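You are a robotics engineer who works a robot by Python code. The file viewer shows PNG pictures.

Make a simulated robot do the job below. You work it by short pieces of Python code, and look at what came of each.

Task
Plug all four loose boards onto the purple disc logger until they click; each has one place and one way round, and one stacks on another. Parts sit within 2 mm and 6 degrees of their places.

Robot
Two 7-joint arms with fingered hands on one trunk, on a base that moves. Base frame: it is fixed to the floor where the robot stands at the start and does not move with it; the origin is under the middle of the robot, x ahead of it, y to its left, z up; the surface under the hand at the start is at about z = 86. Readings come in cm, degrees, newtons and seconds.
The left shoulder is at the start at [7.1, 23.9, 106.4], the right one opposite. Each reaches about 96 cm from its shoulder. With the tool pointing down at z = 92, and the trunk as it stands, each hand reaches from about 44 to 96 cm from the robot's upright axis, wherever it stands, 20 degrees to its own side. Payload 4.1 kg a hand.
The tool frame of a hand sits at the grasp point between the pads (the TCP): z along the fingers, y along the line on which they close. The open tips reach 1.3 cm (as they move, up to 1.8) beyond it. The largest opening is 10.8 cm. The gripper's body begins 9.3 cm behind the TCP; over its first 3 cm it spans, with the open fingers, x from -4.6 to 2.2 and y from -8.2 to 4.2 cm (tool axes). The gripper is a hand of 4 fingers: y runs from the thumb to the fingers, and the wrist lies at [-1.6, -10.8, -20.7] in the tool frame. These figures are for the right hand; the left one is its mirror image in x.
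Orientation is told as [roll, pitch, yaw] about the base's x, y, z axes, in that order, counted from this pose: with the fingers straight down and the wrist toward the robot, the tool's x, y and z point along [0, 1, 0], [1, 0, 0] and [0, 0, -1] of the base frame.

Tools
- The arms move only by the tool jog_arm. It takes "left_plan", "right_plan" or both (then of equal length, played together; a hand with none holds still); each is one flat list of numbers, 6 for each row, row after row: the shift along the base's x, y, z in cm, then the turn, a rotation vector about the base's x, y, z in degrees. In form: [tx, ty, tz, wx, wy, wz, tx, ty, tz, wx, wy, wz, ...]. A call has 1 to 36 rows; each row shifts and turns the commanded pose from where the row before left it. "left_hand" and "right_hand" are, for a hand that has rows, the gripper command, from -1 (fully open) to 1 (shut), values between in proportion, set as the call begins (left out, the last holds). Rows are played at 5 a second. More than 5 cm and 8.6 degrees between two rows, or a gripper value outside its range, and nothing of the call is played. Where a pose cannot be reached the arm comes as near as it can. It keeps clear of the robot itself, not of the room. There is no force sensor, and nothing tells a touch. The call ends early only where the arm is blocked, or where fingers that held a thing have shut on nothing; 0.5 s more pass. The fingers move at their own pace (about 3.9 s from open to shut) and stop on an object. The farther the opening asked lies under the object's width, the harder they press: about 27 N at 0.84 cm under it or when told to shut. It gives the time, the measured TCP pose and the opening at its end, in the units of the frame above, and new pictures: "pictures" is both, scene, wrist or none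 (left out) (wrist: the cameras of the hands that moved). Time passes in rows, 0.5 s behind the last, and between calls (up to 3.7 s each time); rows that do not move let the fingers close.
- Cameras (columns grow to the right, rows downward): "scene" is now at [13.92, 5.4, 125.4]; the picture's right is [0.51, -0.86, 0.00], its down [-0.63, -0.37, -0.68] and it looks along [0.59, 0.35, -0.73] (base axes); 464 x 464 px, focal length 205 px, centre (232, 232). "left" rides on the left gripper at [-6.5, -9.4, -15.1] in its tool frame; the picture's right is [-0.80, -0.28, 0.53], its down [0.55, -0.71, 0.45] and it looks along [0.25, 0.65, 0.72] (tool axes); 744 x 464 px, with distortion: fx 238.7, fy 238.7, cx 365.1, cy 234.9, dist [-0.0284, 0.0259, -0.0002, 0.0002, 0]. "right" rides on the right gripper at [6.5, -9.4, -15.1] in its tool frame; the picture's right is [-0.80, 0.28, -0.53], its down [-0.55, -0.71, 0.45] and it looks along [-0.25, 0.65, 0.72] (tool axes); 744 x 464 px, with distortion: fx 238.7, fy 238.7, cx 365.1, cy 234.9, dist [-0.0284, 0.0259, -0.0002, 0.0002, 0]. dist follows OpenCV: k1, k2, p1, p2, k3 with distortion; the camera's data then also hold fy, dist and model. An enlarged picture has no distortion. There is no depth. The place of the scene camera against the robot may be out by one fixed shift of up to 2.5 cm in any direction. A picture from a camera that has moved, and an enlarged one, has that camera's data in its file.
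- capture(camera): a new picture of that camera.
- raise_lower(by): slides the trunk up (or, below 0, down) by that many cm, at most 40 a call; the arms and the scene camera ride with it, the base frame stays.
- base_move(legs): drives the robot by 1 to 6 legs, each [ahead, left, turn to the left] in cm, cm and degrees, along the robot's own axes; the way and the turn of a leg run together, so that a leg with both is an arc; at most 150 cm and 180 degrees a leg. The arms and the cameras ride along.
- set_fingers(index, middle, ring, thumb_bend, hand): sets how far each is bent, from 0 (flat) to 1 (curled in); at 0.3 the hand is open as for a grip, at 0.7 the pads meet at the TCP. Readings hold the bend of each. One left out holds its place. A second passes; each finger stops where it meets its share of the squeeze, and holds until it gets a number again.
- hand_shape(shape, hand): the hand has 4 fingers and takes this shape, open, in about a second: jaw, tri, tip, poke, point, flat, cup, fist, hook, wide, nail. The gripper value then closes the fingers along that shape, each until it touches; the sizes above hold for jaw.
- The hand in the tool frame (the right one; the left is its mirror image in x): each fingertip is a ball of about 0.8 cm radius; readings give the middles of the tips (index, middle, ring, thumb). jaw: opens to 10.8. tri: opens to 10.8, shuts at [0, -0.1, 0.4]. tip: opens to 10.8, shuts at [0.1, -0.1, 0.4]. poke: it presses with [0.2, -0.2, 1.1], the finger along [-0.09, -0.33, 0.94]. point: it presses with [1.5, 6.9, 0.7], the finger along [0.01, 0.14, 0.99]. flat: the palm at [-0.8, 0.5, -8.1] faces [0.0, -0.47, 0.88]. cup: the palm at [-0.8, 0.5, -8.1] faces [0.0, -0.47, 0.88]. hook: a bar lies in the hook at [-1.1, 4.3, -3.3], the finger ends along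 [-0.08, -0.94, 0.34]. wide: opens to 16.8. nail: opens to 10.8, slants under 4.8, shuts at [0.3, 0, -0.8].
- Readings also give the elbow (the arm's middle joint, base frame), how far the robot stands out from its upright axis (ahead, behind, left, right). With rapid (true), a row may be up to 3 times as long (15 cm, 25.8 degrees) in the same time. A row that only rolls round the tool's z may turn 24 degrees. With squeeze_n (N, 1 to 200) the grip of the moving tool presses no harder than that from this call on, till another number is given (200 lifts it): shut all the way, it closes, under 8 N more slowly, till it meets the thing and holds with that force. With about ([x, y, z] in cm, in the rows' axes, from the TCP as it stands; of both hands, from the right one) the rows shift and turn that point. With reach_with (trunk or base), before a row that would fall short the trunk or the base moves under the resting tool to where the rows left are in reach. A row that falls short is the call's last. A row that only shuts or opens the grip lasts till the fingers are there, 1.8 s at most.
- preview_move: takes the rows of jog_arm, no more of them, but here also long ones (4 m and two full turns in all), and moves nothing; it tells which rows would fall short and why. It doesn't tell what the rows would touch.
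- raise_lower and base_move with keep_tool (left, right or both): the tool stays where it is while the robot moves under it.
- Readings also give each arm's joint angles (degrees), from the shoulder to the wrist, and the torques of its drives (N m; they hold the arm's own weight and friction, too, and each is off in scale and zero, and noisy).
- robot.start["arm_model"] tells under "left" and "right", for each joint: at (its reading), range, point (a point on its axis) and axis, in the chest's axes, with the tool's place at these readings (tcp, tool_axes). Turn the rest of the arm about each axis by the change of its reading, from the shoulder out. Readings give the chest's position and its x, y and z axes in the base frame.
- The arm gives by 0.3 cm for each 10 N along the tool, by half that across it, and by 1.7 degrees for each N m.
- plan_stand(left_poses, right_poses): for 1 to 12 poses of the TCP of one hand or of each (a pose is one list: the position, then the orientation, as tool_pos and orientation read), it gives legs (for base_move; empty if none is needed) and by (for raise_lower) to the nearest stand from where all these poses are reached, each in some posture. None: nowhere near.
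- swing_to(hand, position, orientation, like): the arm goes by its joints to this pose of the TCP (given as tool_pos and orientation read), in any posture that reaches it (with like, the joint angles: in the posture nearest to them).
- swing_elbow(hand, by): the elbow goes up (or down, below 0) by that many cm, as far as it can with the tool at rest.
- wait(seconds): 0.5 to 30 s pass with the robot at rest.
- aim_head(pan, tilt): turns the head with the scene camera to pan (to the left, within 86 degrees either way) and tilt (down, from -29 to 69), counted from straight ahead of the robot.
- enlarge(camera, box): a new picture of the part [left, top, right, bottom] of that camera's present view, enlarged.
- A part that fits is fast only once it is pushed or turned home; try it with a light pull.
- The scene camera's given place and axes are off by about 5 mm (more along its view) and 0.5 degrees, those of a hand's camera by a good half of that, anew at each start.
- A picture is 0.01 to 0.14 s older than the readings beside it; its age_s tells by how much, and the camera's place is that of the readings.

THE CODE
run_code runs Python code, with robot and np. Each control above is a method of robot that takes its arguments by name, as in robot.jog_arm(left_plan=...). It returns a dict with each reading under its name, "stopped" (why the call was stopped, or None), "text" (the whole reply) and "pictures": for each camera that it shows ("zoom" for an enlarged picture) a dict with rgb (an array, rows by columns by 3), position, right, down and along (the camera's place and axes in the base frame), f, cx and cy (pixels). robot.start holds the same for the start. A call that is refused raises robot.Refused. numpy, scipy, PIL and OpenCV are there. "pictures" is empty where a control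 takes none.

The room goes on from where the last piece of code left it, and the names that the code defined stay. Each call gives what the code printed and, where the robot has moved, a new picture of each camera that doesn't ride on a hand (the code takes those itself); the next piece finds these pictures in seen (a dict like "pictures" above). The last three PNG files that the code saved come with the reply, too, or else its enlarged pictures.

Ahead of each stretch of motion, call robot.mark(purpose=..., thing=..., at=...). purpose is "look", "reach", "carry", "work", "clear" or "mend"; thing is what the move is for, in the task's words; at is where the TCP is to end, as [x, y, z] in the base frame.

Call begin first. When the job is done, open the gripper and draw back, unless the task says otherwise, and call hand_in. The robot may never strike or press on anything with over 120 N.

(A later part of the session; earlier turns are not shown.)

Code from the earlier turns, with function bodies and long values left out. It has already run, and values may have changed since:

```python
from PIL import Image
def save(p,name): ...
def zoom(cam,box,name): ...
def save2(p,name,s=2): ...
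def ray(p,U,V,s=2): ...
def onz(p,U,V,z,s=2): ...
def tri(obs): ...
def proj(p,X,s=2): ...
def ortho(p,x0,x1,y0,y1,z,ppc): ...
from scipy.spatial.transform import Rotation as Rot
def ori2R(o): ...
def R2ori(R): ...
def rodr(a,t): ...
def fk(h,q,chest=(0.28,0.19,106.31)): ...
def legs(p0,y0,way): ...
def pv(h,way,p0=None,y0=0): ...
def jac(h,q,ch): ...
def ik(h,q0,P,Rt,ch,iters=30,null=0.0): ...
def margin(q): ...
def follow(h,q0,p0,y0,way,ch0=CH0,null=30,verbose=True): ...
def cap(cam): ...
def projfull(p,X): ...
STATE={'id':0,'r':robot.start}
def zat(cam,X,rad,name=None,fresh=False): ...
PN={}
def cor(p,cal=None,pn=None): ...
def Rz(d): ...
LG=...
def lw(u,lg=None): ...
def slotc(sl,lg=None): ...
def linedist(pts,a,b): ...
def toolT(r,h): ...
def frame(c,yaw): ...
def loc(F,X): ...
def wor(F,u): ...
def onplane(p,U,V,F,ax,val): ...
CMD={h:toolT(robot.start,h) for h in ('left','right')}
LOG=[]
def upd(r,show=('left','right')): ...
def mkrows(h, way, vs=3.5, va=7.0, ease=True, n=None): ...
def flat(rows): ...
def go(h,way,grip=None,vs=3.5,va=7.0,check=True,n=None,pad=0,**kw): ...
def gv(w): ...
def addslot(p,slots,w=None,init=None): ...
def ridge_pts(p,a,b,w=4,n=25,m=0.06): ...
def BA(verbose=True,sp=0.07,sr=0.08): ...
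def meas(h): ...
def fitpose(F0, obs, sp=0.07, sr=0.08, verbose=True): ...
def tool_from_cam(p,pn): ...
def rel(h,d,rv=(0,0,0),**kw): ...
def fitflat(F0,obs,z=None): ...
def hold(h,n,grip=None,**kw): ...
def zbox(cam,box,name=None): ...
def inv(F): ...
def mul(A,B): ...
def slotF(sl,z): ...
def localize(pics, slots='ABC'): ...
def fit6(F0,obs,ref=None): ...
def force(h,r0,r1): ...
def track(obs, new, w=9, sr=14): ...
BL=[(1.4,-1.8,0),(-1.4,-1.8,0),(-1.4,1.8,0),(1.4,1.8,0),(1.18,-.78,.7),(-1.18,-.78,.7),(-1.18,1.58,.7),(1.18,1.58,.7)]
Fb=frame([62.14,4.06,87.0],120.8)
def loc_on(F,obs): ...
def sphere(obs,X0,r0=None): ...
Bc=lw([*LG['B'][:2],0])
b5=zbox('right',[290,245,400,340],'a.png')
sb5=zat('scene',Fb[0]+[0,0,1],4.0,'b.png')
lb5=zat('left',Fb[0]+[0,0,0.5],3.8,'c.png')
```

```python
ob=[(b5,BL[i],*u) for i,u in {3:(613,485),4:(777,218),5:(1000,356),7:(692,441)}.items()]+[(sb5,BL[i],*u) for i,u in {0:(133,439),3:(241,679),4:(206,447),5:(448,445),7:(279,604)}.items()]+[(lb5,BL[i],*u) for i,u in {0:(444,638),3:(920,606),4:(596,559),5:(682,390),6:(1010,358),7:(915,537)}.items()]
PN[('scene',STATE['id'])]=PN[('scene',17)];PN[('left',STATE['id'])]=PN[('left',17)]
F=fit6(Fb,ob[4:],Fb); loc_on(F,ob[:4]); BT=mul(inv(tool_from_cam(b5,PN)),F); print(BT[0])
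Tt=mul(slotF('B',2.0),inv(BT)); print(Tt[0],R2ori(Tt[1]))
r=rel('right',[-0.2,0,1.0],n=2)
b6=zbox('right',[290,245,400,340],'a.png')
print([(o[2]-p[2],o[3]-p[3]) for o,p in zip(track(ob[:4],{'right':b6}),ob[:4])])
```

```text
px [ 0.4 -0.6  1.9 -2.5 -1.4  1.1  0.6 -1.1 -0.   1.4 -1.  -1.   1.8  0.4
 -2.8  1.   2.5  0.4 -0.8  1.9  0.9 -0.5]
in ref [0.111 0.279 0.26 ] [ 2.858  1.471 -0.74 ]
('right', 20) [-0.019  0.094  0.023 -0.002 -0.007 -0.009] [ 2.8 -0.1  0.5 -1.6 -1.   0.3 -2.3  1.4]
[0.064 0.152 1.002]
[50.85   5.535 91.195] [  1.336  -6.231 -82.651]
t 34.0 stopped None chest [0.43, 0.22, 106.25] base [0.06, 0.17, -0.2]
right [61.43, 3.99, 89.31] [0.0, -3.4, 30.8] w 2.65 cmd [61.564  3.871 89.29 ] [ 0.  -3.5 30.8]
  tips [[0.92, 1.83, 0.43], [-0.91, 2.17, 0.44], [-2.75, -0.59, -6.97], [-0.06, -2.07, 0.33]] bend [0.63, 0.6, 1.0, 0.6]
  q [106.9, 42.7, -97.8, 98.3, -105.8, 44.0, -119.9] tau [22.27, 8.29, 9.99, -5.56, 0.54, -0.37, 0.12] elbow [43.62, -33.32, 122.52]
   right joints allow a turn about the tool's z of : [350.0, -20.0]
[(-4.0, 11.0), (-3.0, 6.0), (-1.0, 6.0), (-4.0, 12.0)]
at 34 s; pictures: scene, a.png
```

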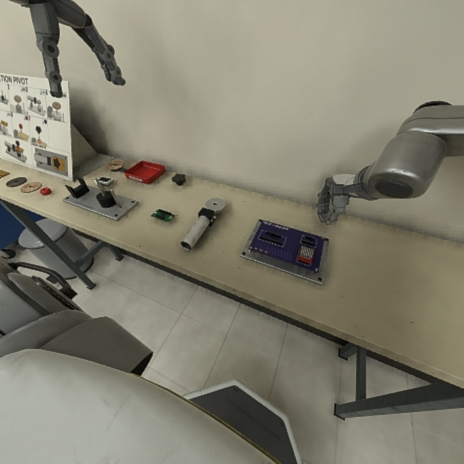

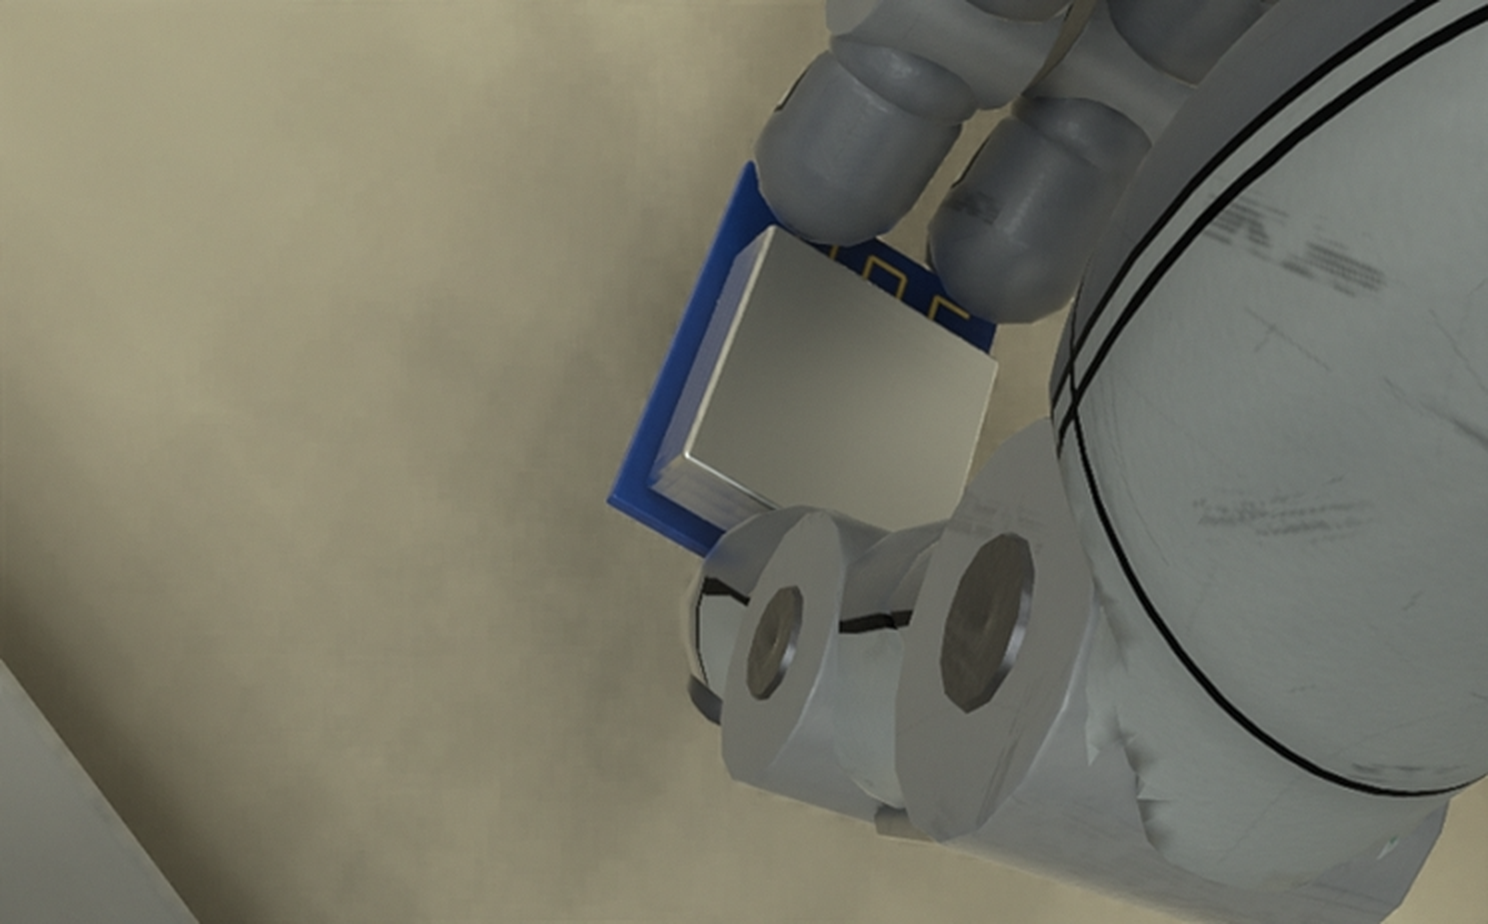

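```python
t,R=meas('right')
lb6=zat('left',t+R@[0.5,1.6,0.9],2.0,'a.png'); b6z=zat('right',t+R@[0,1.6,0.9],1.8,'b.png'); sb6=zat('scene',t+R@[0,0,0.9],3.2,'c.png')
```

```text
at 34 s; pictures: a.png, b.png, c.png
```

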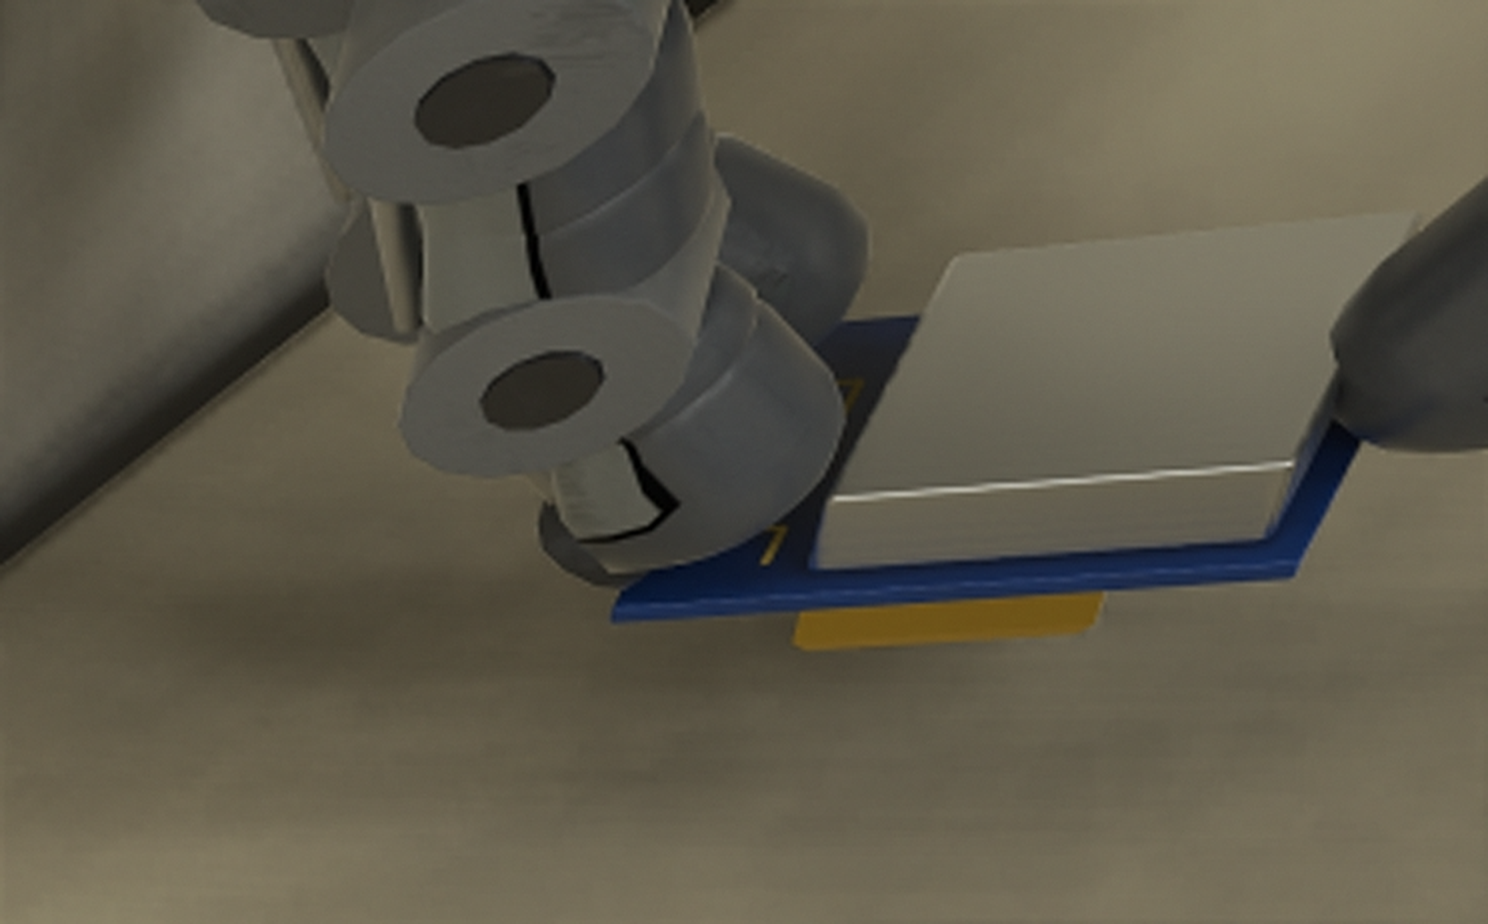

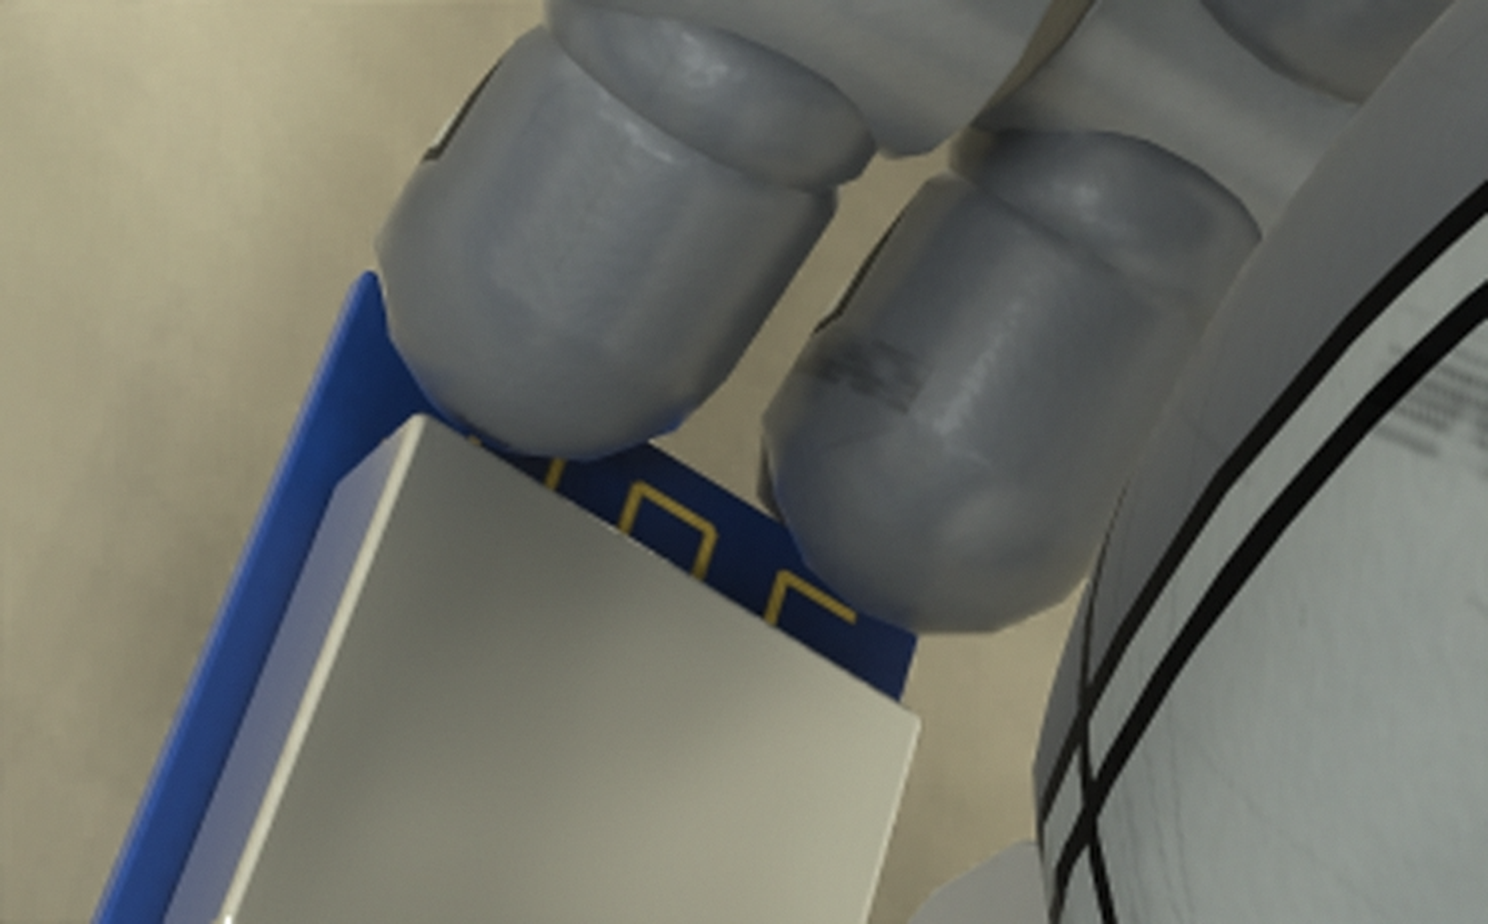

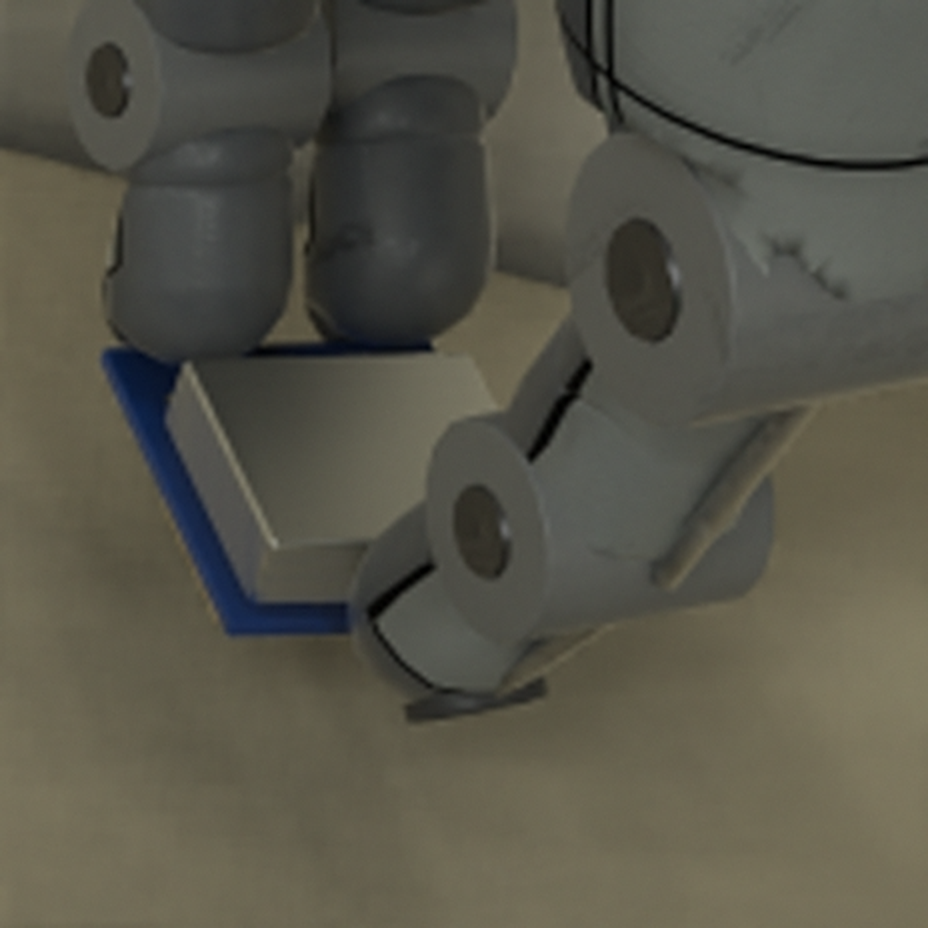

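```python
ob6=track(ob[:4],{'right':b6})+[(b6,None,873,259),(b6,None,937,299)]
r=upd(robot.wait(seconds=1.0),('right',))
b7=zbox('right',[290,245,400,340],'a.png')
print([(o[2]-p[2],o[3]-p[3]) for o,p in zip(track(ob6,{'right':b7}),ob6)])
```

```text
t 35.0 stopped None chest [0.44, 0.22, 106.25] base [0.06, 0.17, -0.2]
right [61.42, 3.98, 89.32] [0.0, -3.4, 30.9] w 2.65 cmd [61.564  3.871 89.29 ] [ 0.  -3.5 30.8]
  tips [[0.92, 1.83, 0.43], [-0.91, 2.17, 0.44], [-2.75, -0.59, -6.97], [-0.06, -2.07, 0.33]] bend [0.63, 0.6, 1.0, 0.6]
  q [107.0, 42.7, -97.8, 98.4, -105.8, 44.0, -119.9] tau [21.33, 7.33, 10.75, -5.76, 0.39, -0.51, 0.14] elbow [43.62, -33.32, 122.52]
[(0.0, 0.0), (0.0, 0.0), (0.0, 0.0), (0.0, 0.0), (0.0, 0.0), (0.0, 0.0)]
at 35 s; pictures: scene, a.png
```

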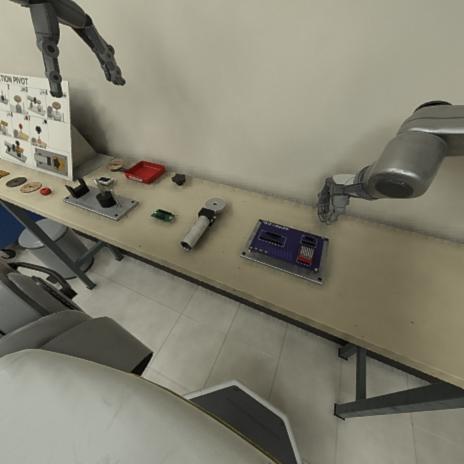

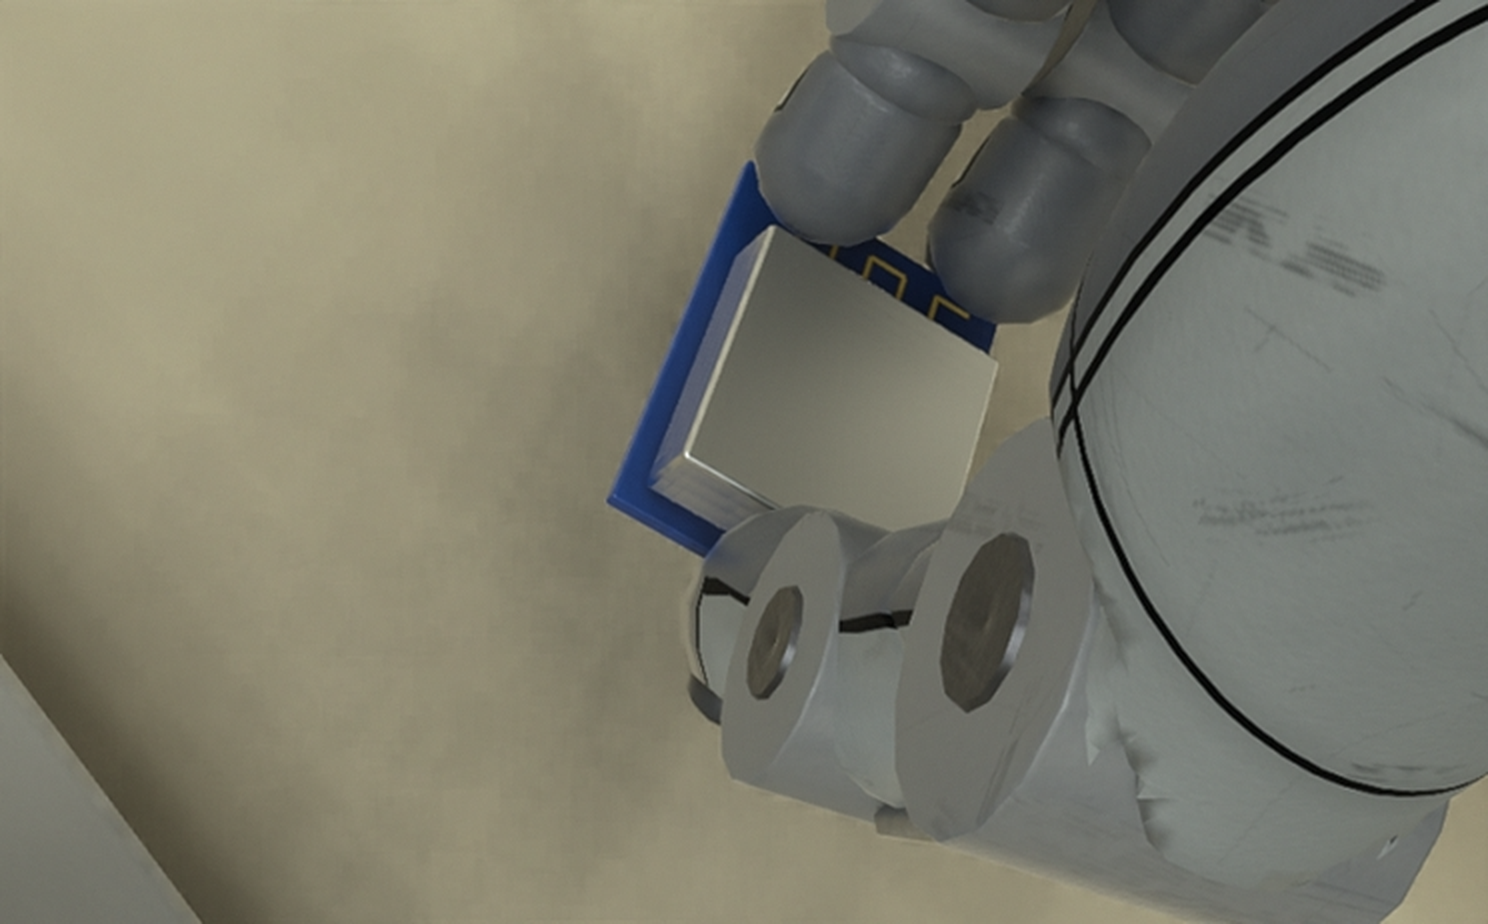

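```python
PN[('scene',sb6['sid'])]=PN[('scene',17)];PN[('left',lb6['sid'])]=PN[('left',17)]
obx=[(sb6,BL[i],*u) for i,u in {0:(102,352),3:(226,627),4:(184,361),5:(470,355),7:(276,547)}.items()]+[(lb6,BL[i],*u) for i,u in {0:(611,610),3:(1299,560),4:(833,501),5:(955,256),6:(1424,210),7:(1293,463)}.items()]
F=fit6(frame(Fb[0]+[0,0,1.2],120),obx,Fb); loc_on(F,ob6[:4]); BT=mul(inv(tool_from_cam(b6,PN)),F); print(BT[0])
Tt=mul(slotF('B',2.05),inv(BT)); print(Tt[0],R2ori(Tt[1]))
P,Rc=CMD['right']
def Rmid(Ra,Rb,f): return Rot.from_rotvec(Rot.from_matrix(Rb@Ra.T).as_rotvec()*f).as_matrix()@Ra
r=go('right',[(P+[-1.5,0,1.7],Rmid(Rc,Tt[1],0.05)),(P+[-5,0.6,2.6],Rmid(Rc,Tt[1],0.35)),(Tt[0]+[0.5,0,0.6],Rmid(Rc,Tt[1],0.97)),(Tt[0],Tt[1])],vs=1.2,va=6)
HB2=[290,245,400,340]
b8=zbox('right',HB2,'a.png'); sb8=zat('scene',Bc+[0,0,1.2],4.5,'b.png'); b8A=zat('right',lw([0,-1,0]),4,'c.png'); sb8A=zat('scene',lw([0,-4,0]),8.5)
localize([b8,b8A]); localize([sb8,sb8A]); Rfree=LOG[-1]
```

```text
px [ 0.9 -1.4  6.  -0.5  1.7  0.9 -2.6 -0.7 -2.5 -2.8  1.9  0.9  1.1  3.9
 -2.9 -1.6  1.9  0.7 -0.9  0.6  0.5  0.5]
in ref [0.302 0.472 1.216] [ 2.15   1.794 -0.287]
('right', 21) [ 0.014  0.056  0.074  0.013 -0.003 -0.036] [ 3.2  0.3 -0.  -0.6 -0.7 -0.7 -2.5  0.9]
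[0.07  0.068 0.969]
[50.852  5.436 91.222] [  1.77   -5.489 -83.136]
t 39.8 stopped None chest [0.35, 0.16, 106.54] base [0.06, 0.17, -0.2]
right [50.61, 5.43, 91.08] [1.6, -5.7, -83.2] w 2.65 cmd [50.852  5.436 91.222] [  1.77   -5.489 -83.136]
  tips [[0.92, 1.83, 0.43], [-0.91, 2.17, 0.44], [-2.75, -0.59, -6.97], [-0.06, -2.07, 0.33]] bend [0.63, 0.6, 1.0, 0.6]
  q [120.6, 12.8, -106.4, 78.5, -68.2, 102.5, -20.3] tau [19.51, 11.48, 7.19, -6.59, 0.57, 0.75, 0.14] elbow [42.21, -11.82, 125.49]
   right joints allow a turn about the tool's z of : [230.0, -150.0]
loc ('right', 23) [-0.017  0.022  0.005 -0.043 -0.048 -0.019] n [25, 5, 18, 21, 25] rms px 0.04130620158655508
loc ('scene', 23) [-0.003  0.027 -0.005  0.03  -0.005 -0.011] n [6, 25, 15, 7, 25, 25, 25, 4, 25, 15, 25, 4] rms px 0.04184446999779064
at 40 s; pictures: scene, a.png, b.png, c.png
```

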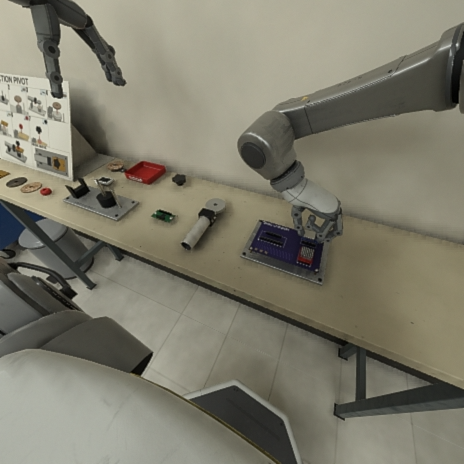

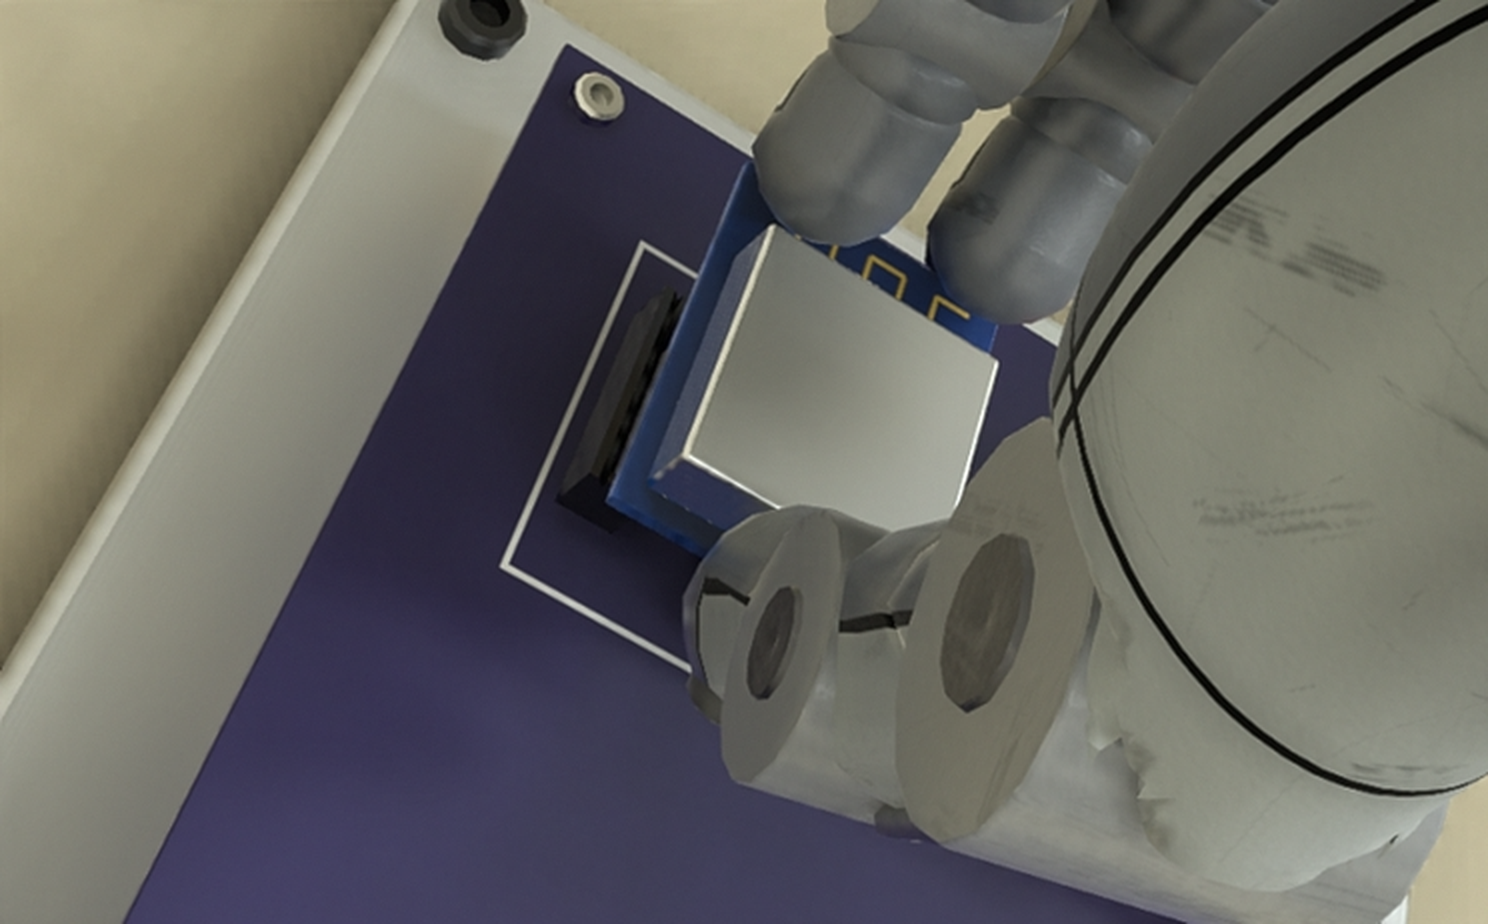

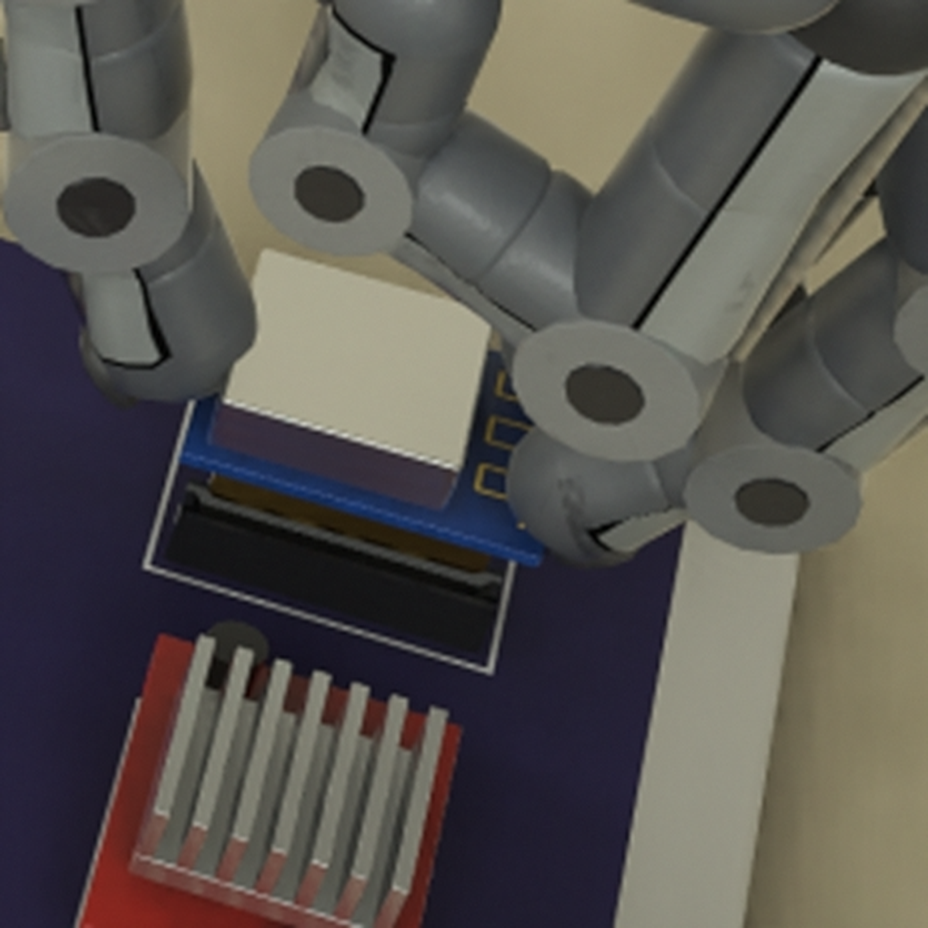

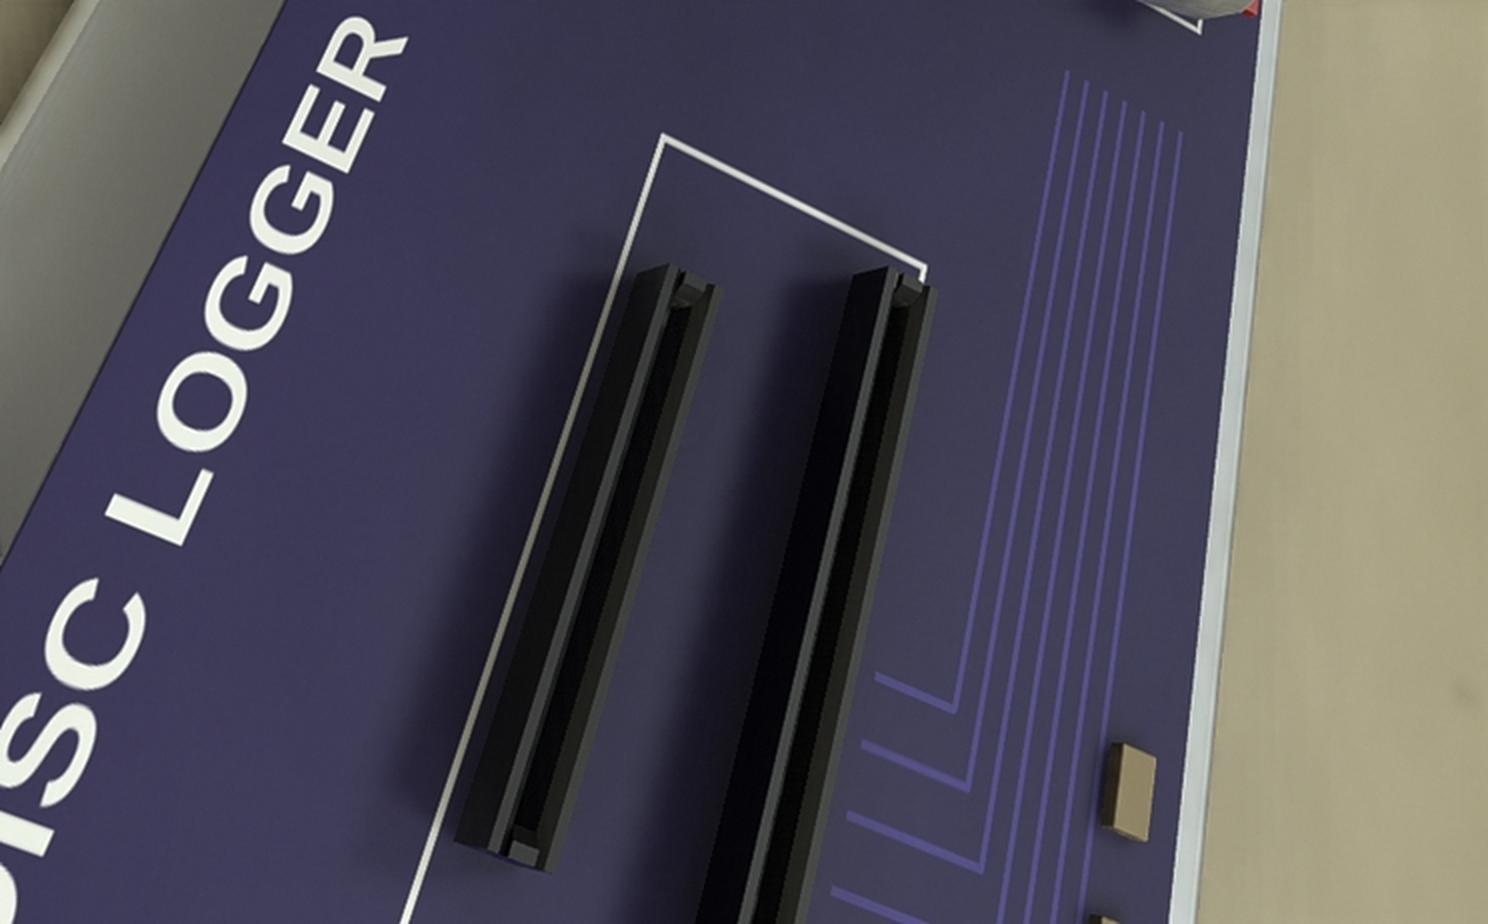

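```python
obB=track(ob6[:4],{'right':b8})+[(sb8,BL[i],*u) for i,u in {2:(180,457),1:(543,557),7:(263,250),6:(222,403),5:(461,470)}.items()]
print([o[2:] for o in obB]); F=fit6(slotF('B',2.05),obB,slotF('B',0)); E=mul(inv(slotF('B',0)),mul(tool_from_cam(b8,PN),BT)); print('by grip',E[0],Rot.from_matrix(E[1]).as_euler('xyz',degrees=True))
print('blade ends',onplane(sb8,210,490,slotF('B',0),0,-1.1),onplane(sb8,485,571,slotF('B',0),0,-1.1))
print('red',[onplane(sb8,*u,slotF('C',0),0,x) for u,x in [((159,634),2),((463,727),2),((200,633),1.2),((448,712),1.2),((155,811),-1.2),((410,893),-1.2)]])
```

```text
[(621.0, 487.0), (774.0, 224.0), (999.0, 360.0), (688.0, 452.0), (180, 457), (543, 557), (263, 250), (222, 403), (461, 470)]
px [-6.1  6.3  4.3 -2.5 -0.5  1.1  1.3  1.1  2.5 -1.   0.3  2.3  3.1 -2.1
  1.8 -0.4  0.3 -0.4]
in ref [-0.117  0.027  1.953] [-0.847 -1.324  0.088]
by grip [-0.103  0.082  1.993] [-0.109  0.091 -0.084]
blade ends [-1.1    1.429  1.108] [-1.1   -1.373  1.126]
red [array([2.   , 1.534, 1.035]), array([ 2.   , -1.49 ,  1.048]), array([1.2  , 1.226, 2.087]), array([ 1.2  , -1.185,  2.051]), array([-1.2  ,  1.204,  2.076]), array([-1.2  , -1.192,  2.069])]
at 40 s; pictures: none, as the robot has not moved
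```

```python
obB[0]=(b8,BL[3],609,497); F=fit6(slotF('B',2.05),obB,slotF('B',0))
robot.mark(purpose='work',thing='blue board',at=[50.9,5.4,90.1])
P=CMD['right'][0].copy(); d=Rz(6.5)@[0.11,-0.04,0]
r=go('right',[(P+d+[0,0,-0.15],None),(P+d+[0,0,-0.75],None)],n=5); force('right',Rfree,LOG[-1])
def shotB():
    k=zbox('right',HB2,'a.png'); s=zat('scene',Bc+[0,0,1.2],4.5,'b.png'); kA=zat('right',lw([0,-1,0]),4); sA=zat('scene',lw([0,-4,0]),8.5)
    localize([k,kA]); localize([s,sA]); print('tool',tool_from_cam(k,PN)[0]); return k,s
b9,sb9=shotB()
```

```text
px [ 2.9 -1.1  1.2 -0.8 -1.8  1.3 -2.6  3.5  1.8 -0.5  0.   1.4  1.3 -0.4
  0.8 -0.5 -0.4 -1.4]
in ref [-0.114  0.034  1.935] [-1.15  -0.662  0.121]
t 41.1 stopped None chest [0.28, 0.26, 106.38] base [0.06, 0.17, -0.2]
right [50.86, 5.44, 90.63] [1.5, -5.6, -83.1] w 2.56 cmd [50.966  5.409 90.472] [  1.77   -5.489 -83.136]
  tips [[0.92, 1.83, 0.43], [-0.93, 2.16, 0.54], [-2.75, -0.59, -6.97], [-0.1, -2.03, 0.34]] bend [0.63, 0.59, 1.0, 0.6]
  q [120.0, 12.4, -106.7, 77.9, -68.5, 102.3, -20.6] tau [17.61, 11.98, 5.75, -6.67, -0.1, -0.01, 0.23] elbow [42.18, -11.58, 125.41]
   right joints allow a turn about the tool's z of : [230.0, -150.0]
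force on tool [-3.   0.2  5.2]
loc ('right', 24) [ 0.018  0.005 -0.06  -0.016 -0.046 -0.033] n [20, 12, 16, 25] rms px 0.04424503711342193
loc ('scene', 24) [ 0.017  0.013 -0.007  0.011 -0.002  0.009] n [5, 25, 13, 7, 25, 25, 25, 3, 24, 13, 25, 4] rms px 0.03578139627316527
tool [50.933  5.613 90.659]
at 41 s; pictures: scene, a.png, b.png
```

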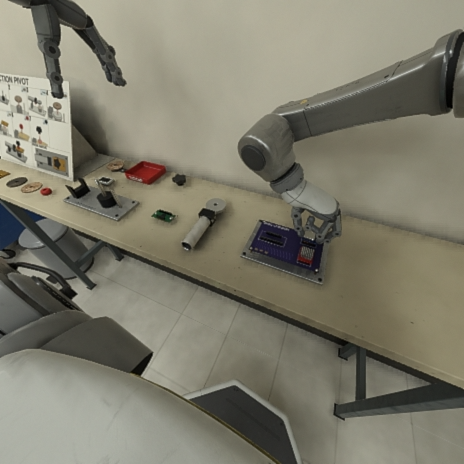

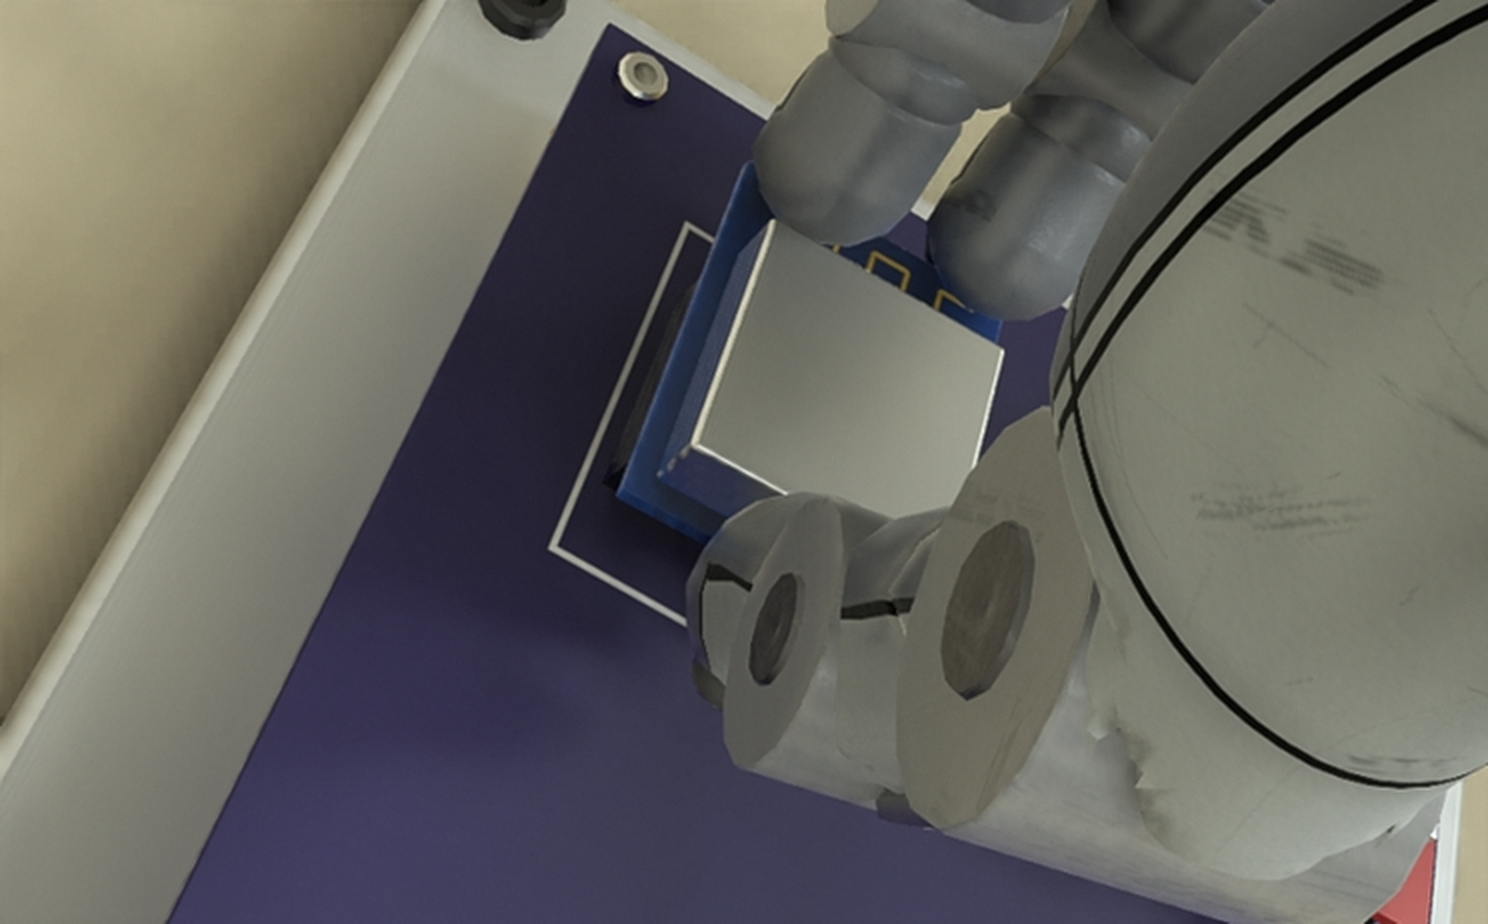

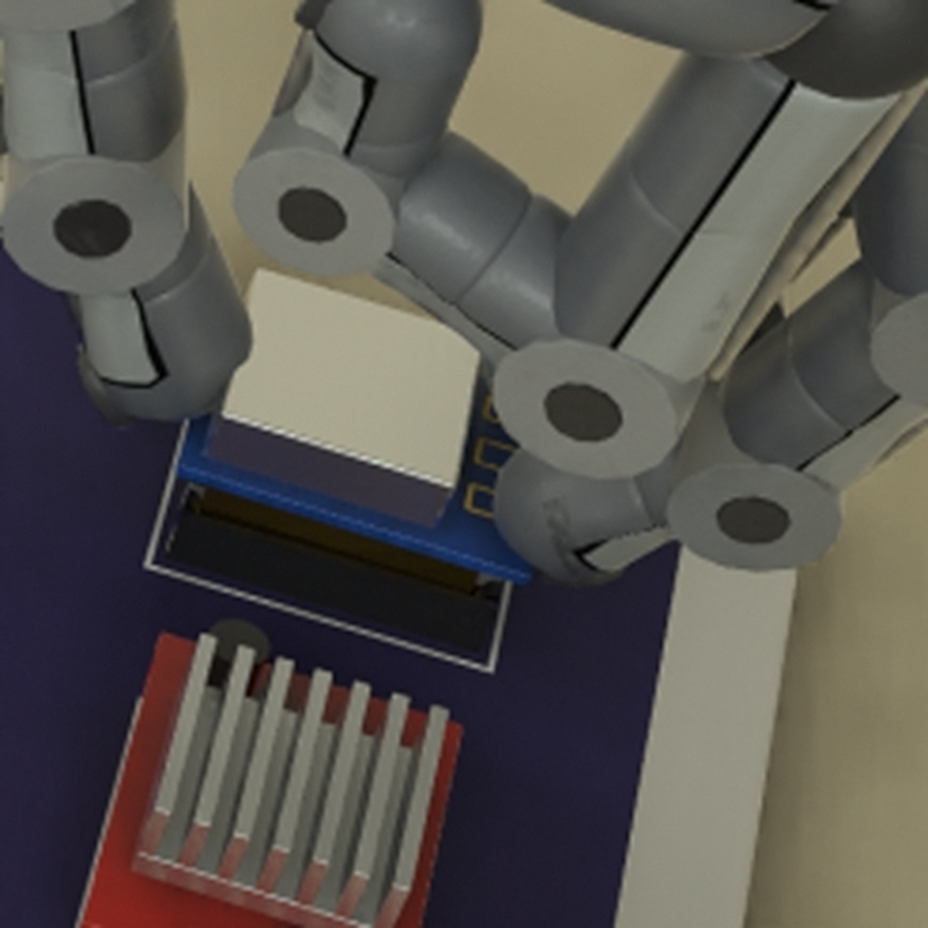

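```python
obB=[(b9,BL[i],*u) for i,u in {3:(616,491),4:(772,219),5:(1005,349),7:(695,444)}.items()]+[(sb9,BL[i],*u) for i,u in {2:(177,466),1:(533,575),7:(258,269),6:(220,415),5:(453,487),4:(481,344)}.items()]
F=fit6(slotF('B',1.5),obB,slotF('B',0)); print('blade tips',loc(slotF('B',0),wor(F,[[-.9,1.4,-.86],[-.9,-1.4,-.86],[.9,.8,-.86],[.9,-.8,-.86]])))
ss=zat('scene',Bc+[-1,0,0.8],2.5); a=np.clip((ss['rgb']/255.)**0.6*255,0,255).astype(np.uint8); Image.fromarray(a).resize((928,928),Image.LANCZOS).save('a.png')
```

```text
px [ 4.5  0.6  1.5  1.1 -2.2  1.5 -4.4  1.   0.6  0.9 -2.1  3.   0.4  2.3
  1.5 -2.   1.  -1.8  3.  -4.6]
in ref [0.032 0.04  1.428] [1.411 3.044 0.24 ]
blade tips [[-0.916  1.457  0.652]
 [-0.908 -1.342  0.583]
 [ 0.883  0.865  0.542]
 [ 0.888 -0.735  0.503]]
at 41 s; pictures: a.png
```

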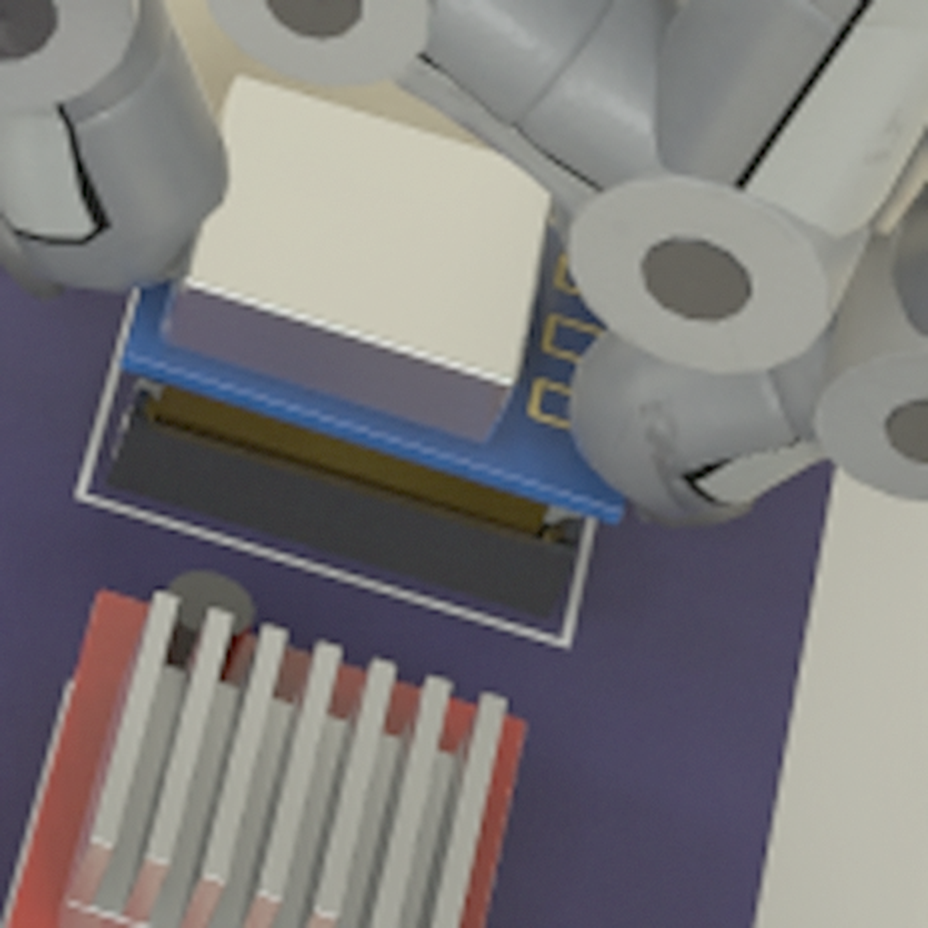

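```python
r=rel('right',Rz(6.5)@[-0.03,-0.12,0],pad=1); force('right',Rfree,LOG[-1])
b10,sb10=shotB()
```

```text
t 41.7 stopped None chest [0.28, 0.26, 106.37] base [0.06, 0.17, -0.2]
right [50.88, 5.4, 90.62] [1.4, -5.7, -83.1] w 2.52 cmd [50.95   5.286 90.472] [  1.77   -5.489 -83.136]
  tips [[0.92, 1.83, 0.43], [-0.87, 2.18, 0.55], [-2.75, -0.59, -6.97], [-0.1, -2.03, 0.34]] bend [0.63, 0.59, 1.0, 0.6]
  q [120.0, 12.5, -106.7, 77.9, -68.6, 102.3, -20.6] tau [17.68, 12.45, 4.65, -5.94, -0.29, 0.26, 0.24] elbow [42.09, -11.6, 125.2]
   right joints allow a turn about the tool's z of : [230.0, -150.0]
force on tool [-3.2  2.4  6.5]
loc ('right', 25) [-0.05  -0.027  0.04  -0.    -0.036  0.022] n [21, 12, 18, 25] rms px 0.050746523149182904
loc ('scene', 25) [ 0.006  0.016 -0.006  0.018 -0.004 -0.004] n [4, 25, 12, 7, 25, 25, 25, 3, 25, 12, 25, 4] rms px 0.03548705767086568
tool [50.938  5.597 90.652]
at 42 s; pictures: scene, a.png, b.png
```

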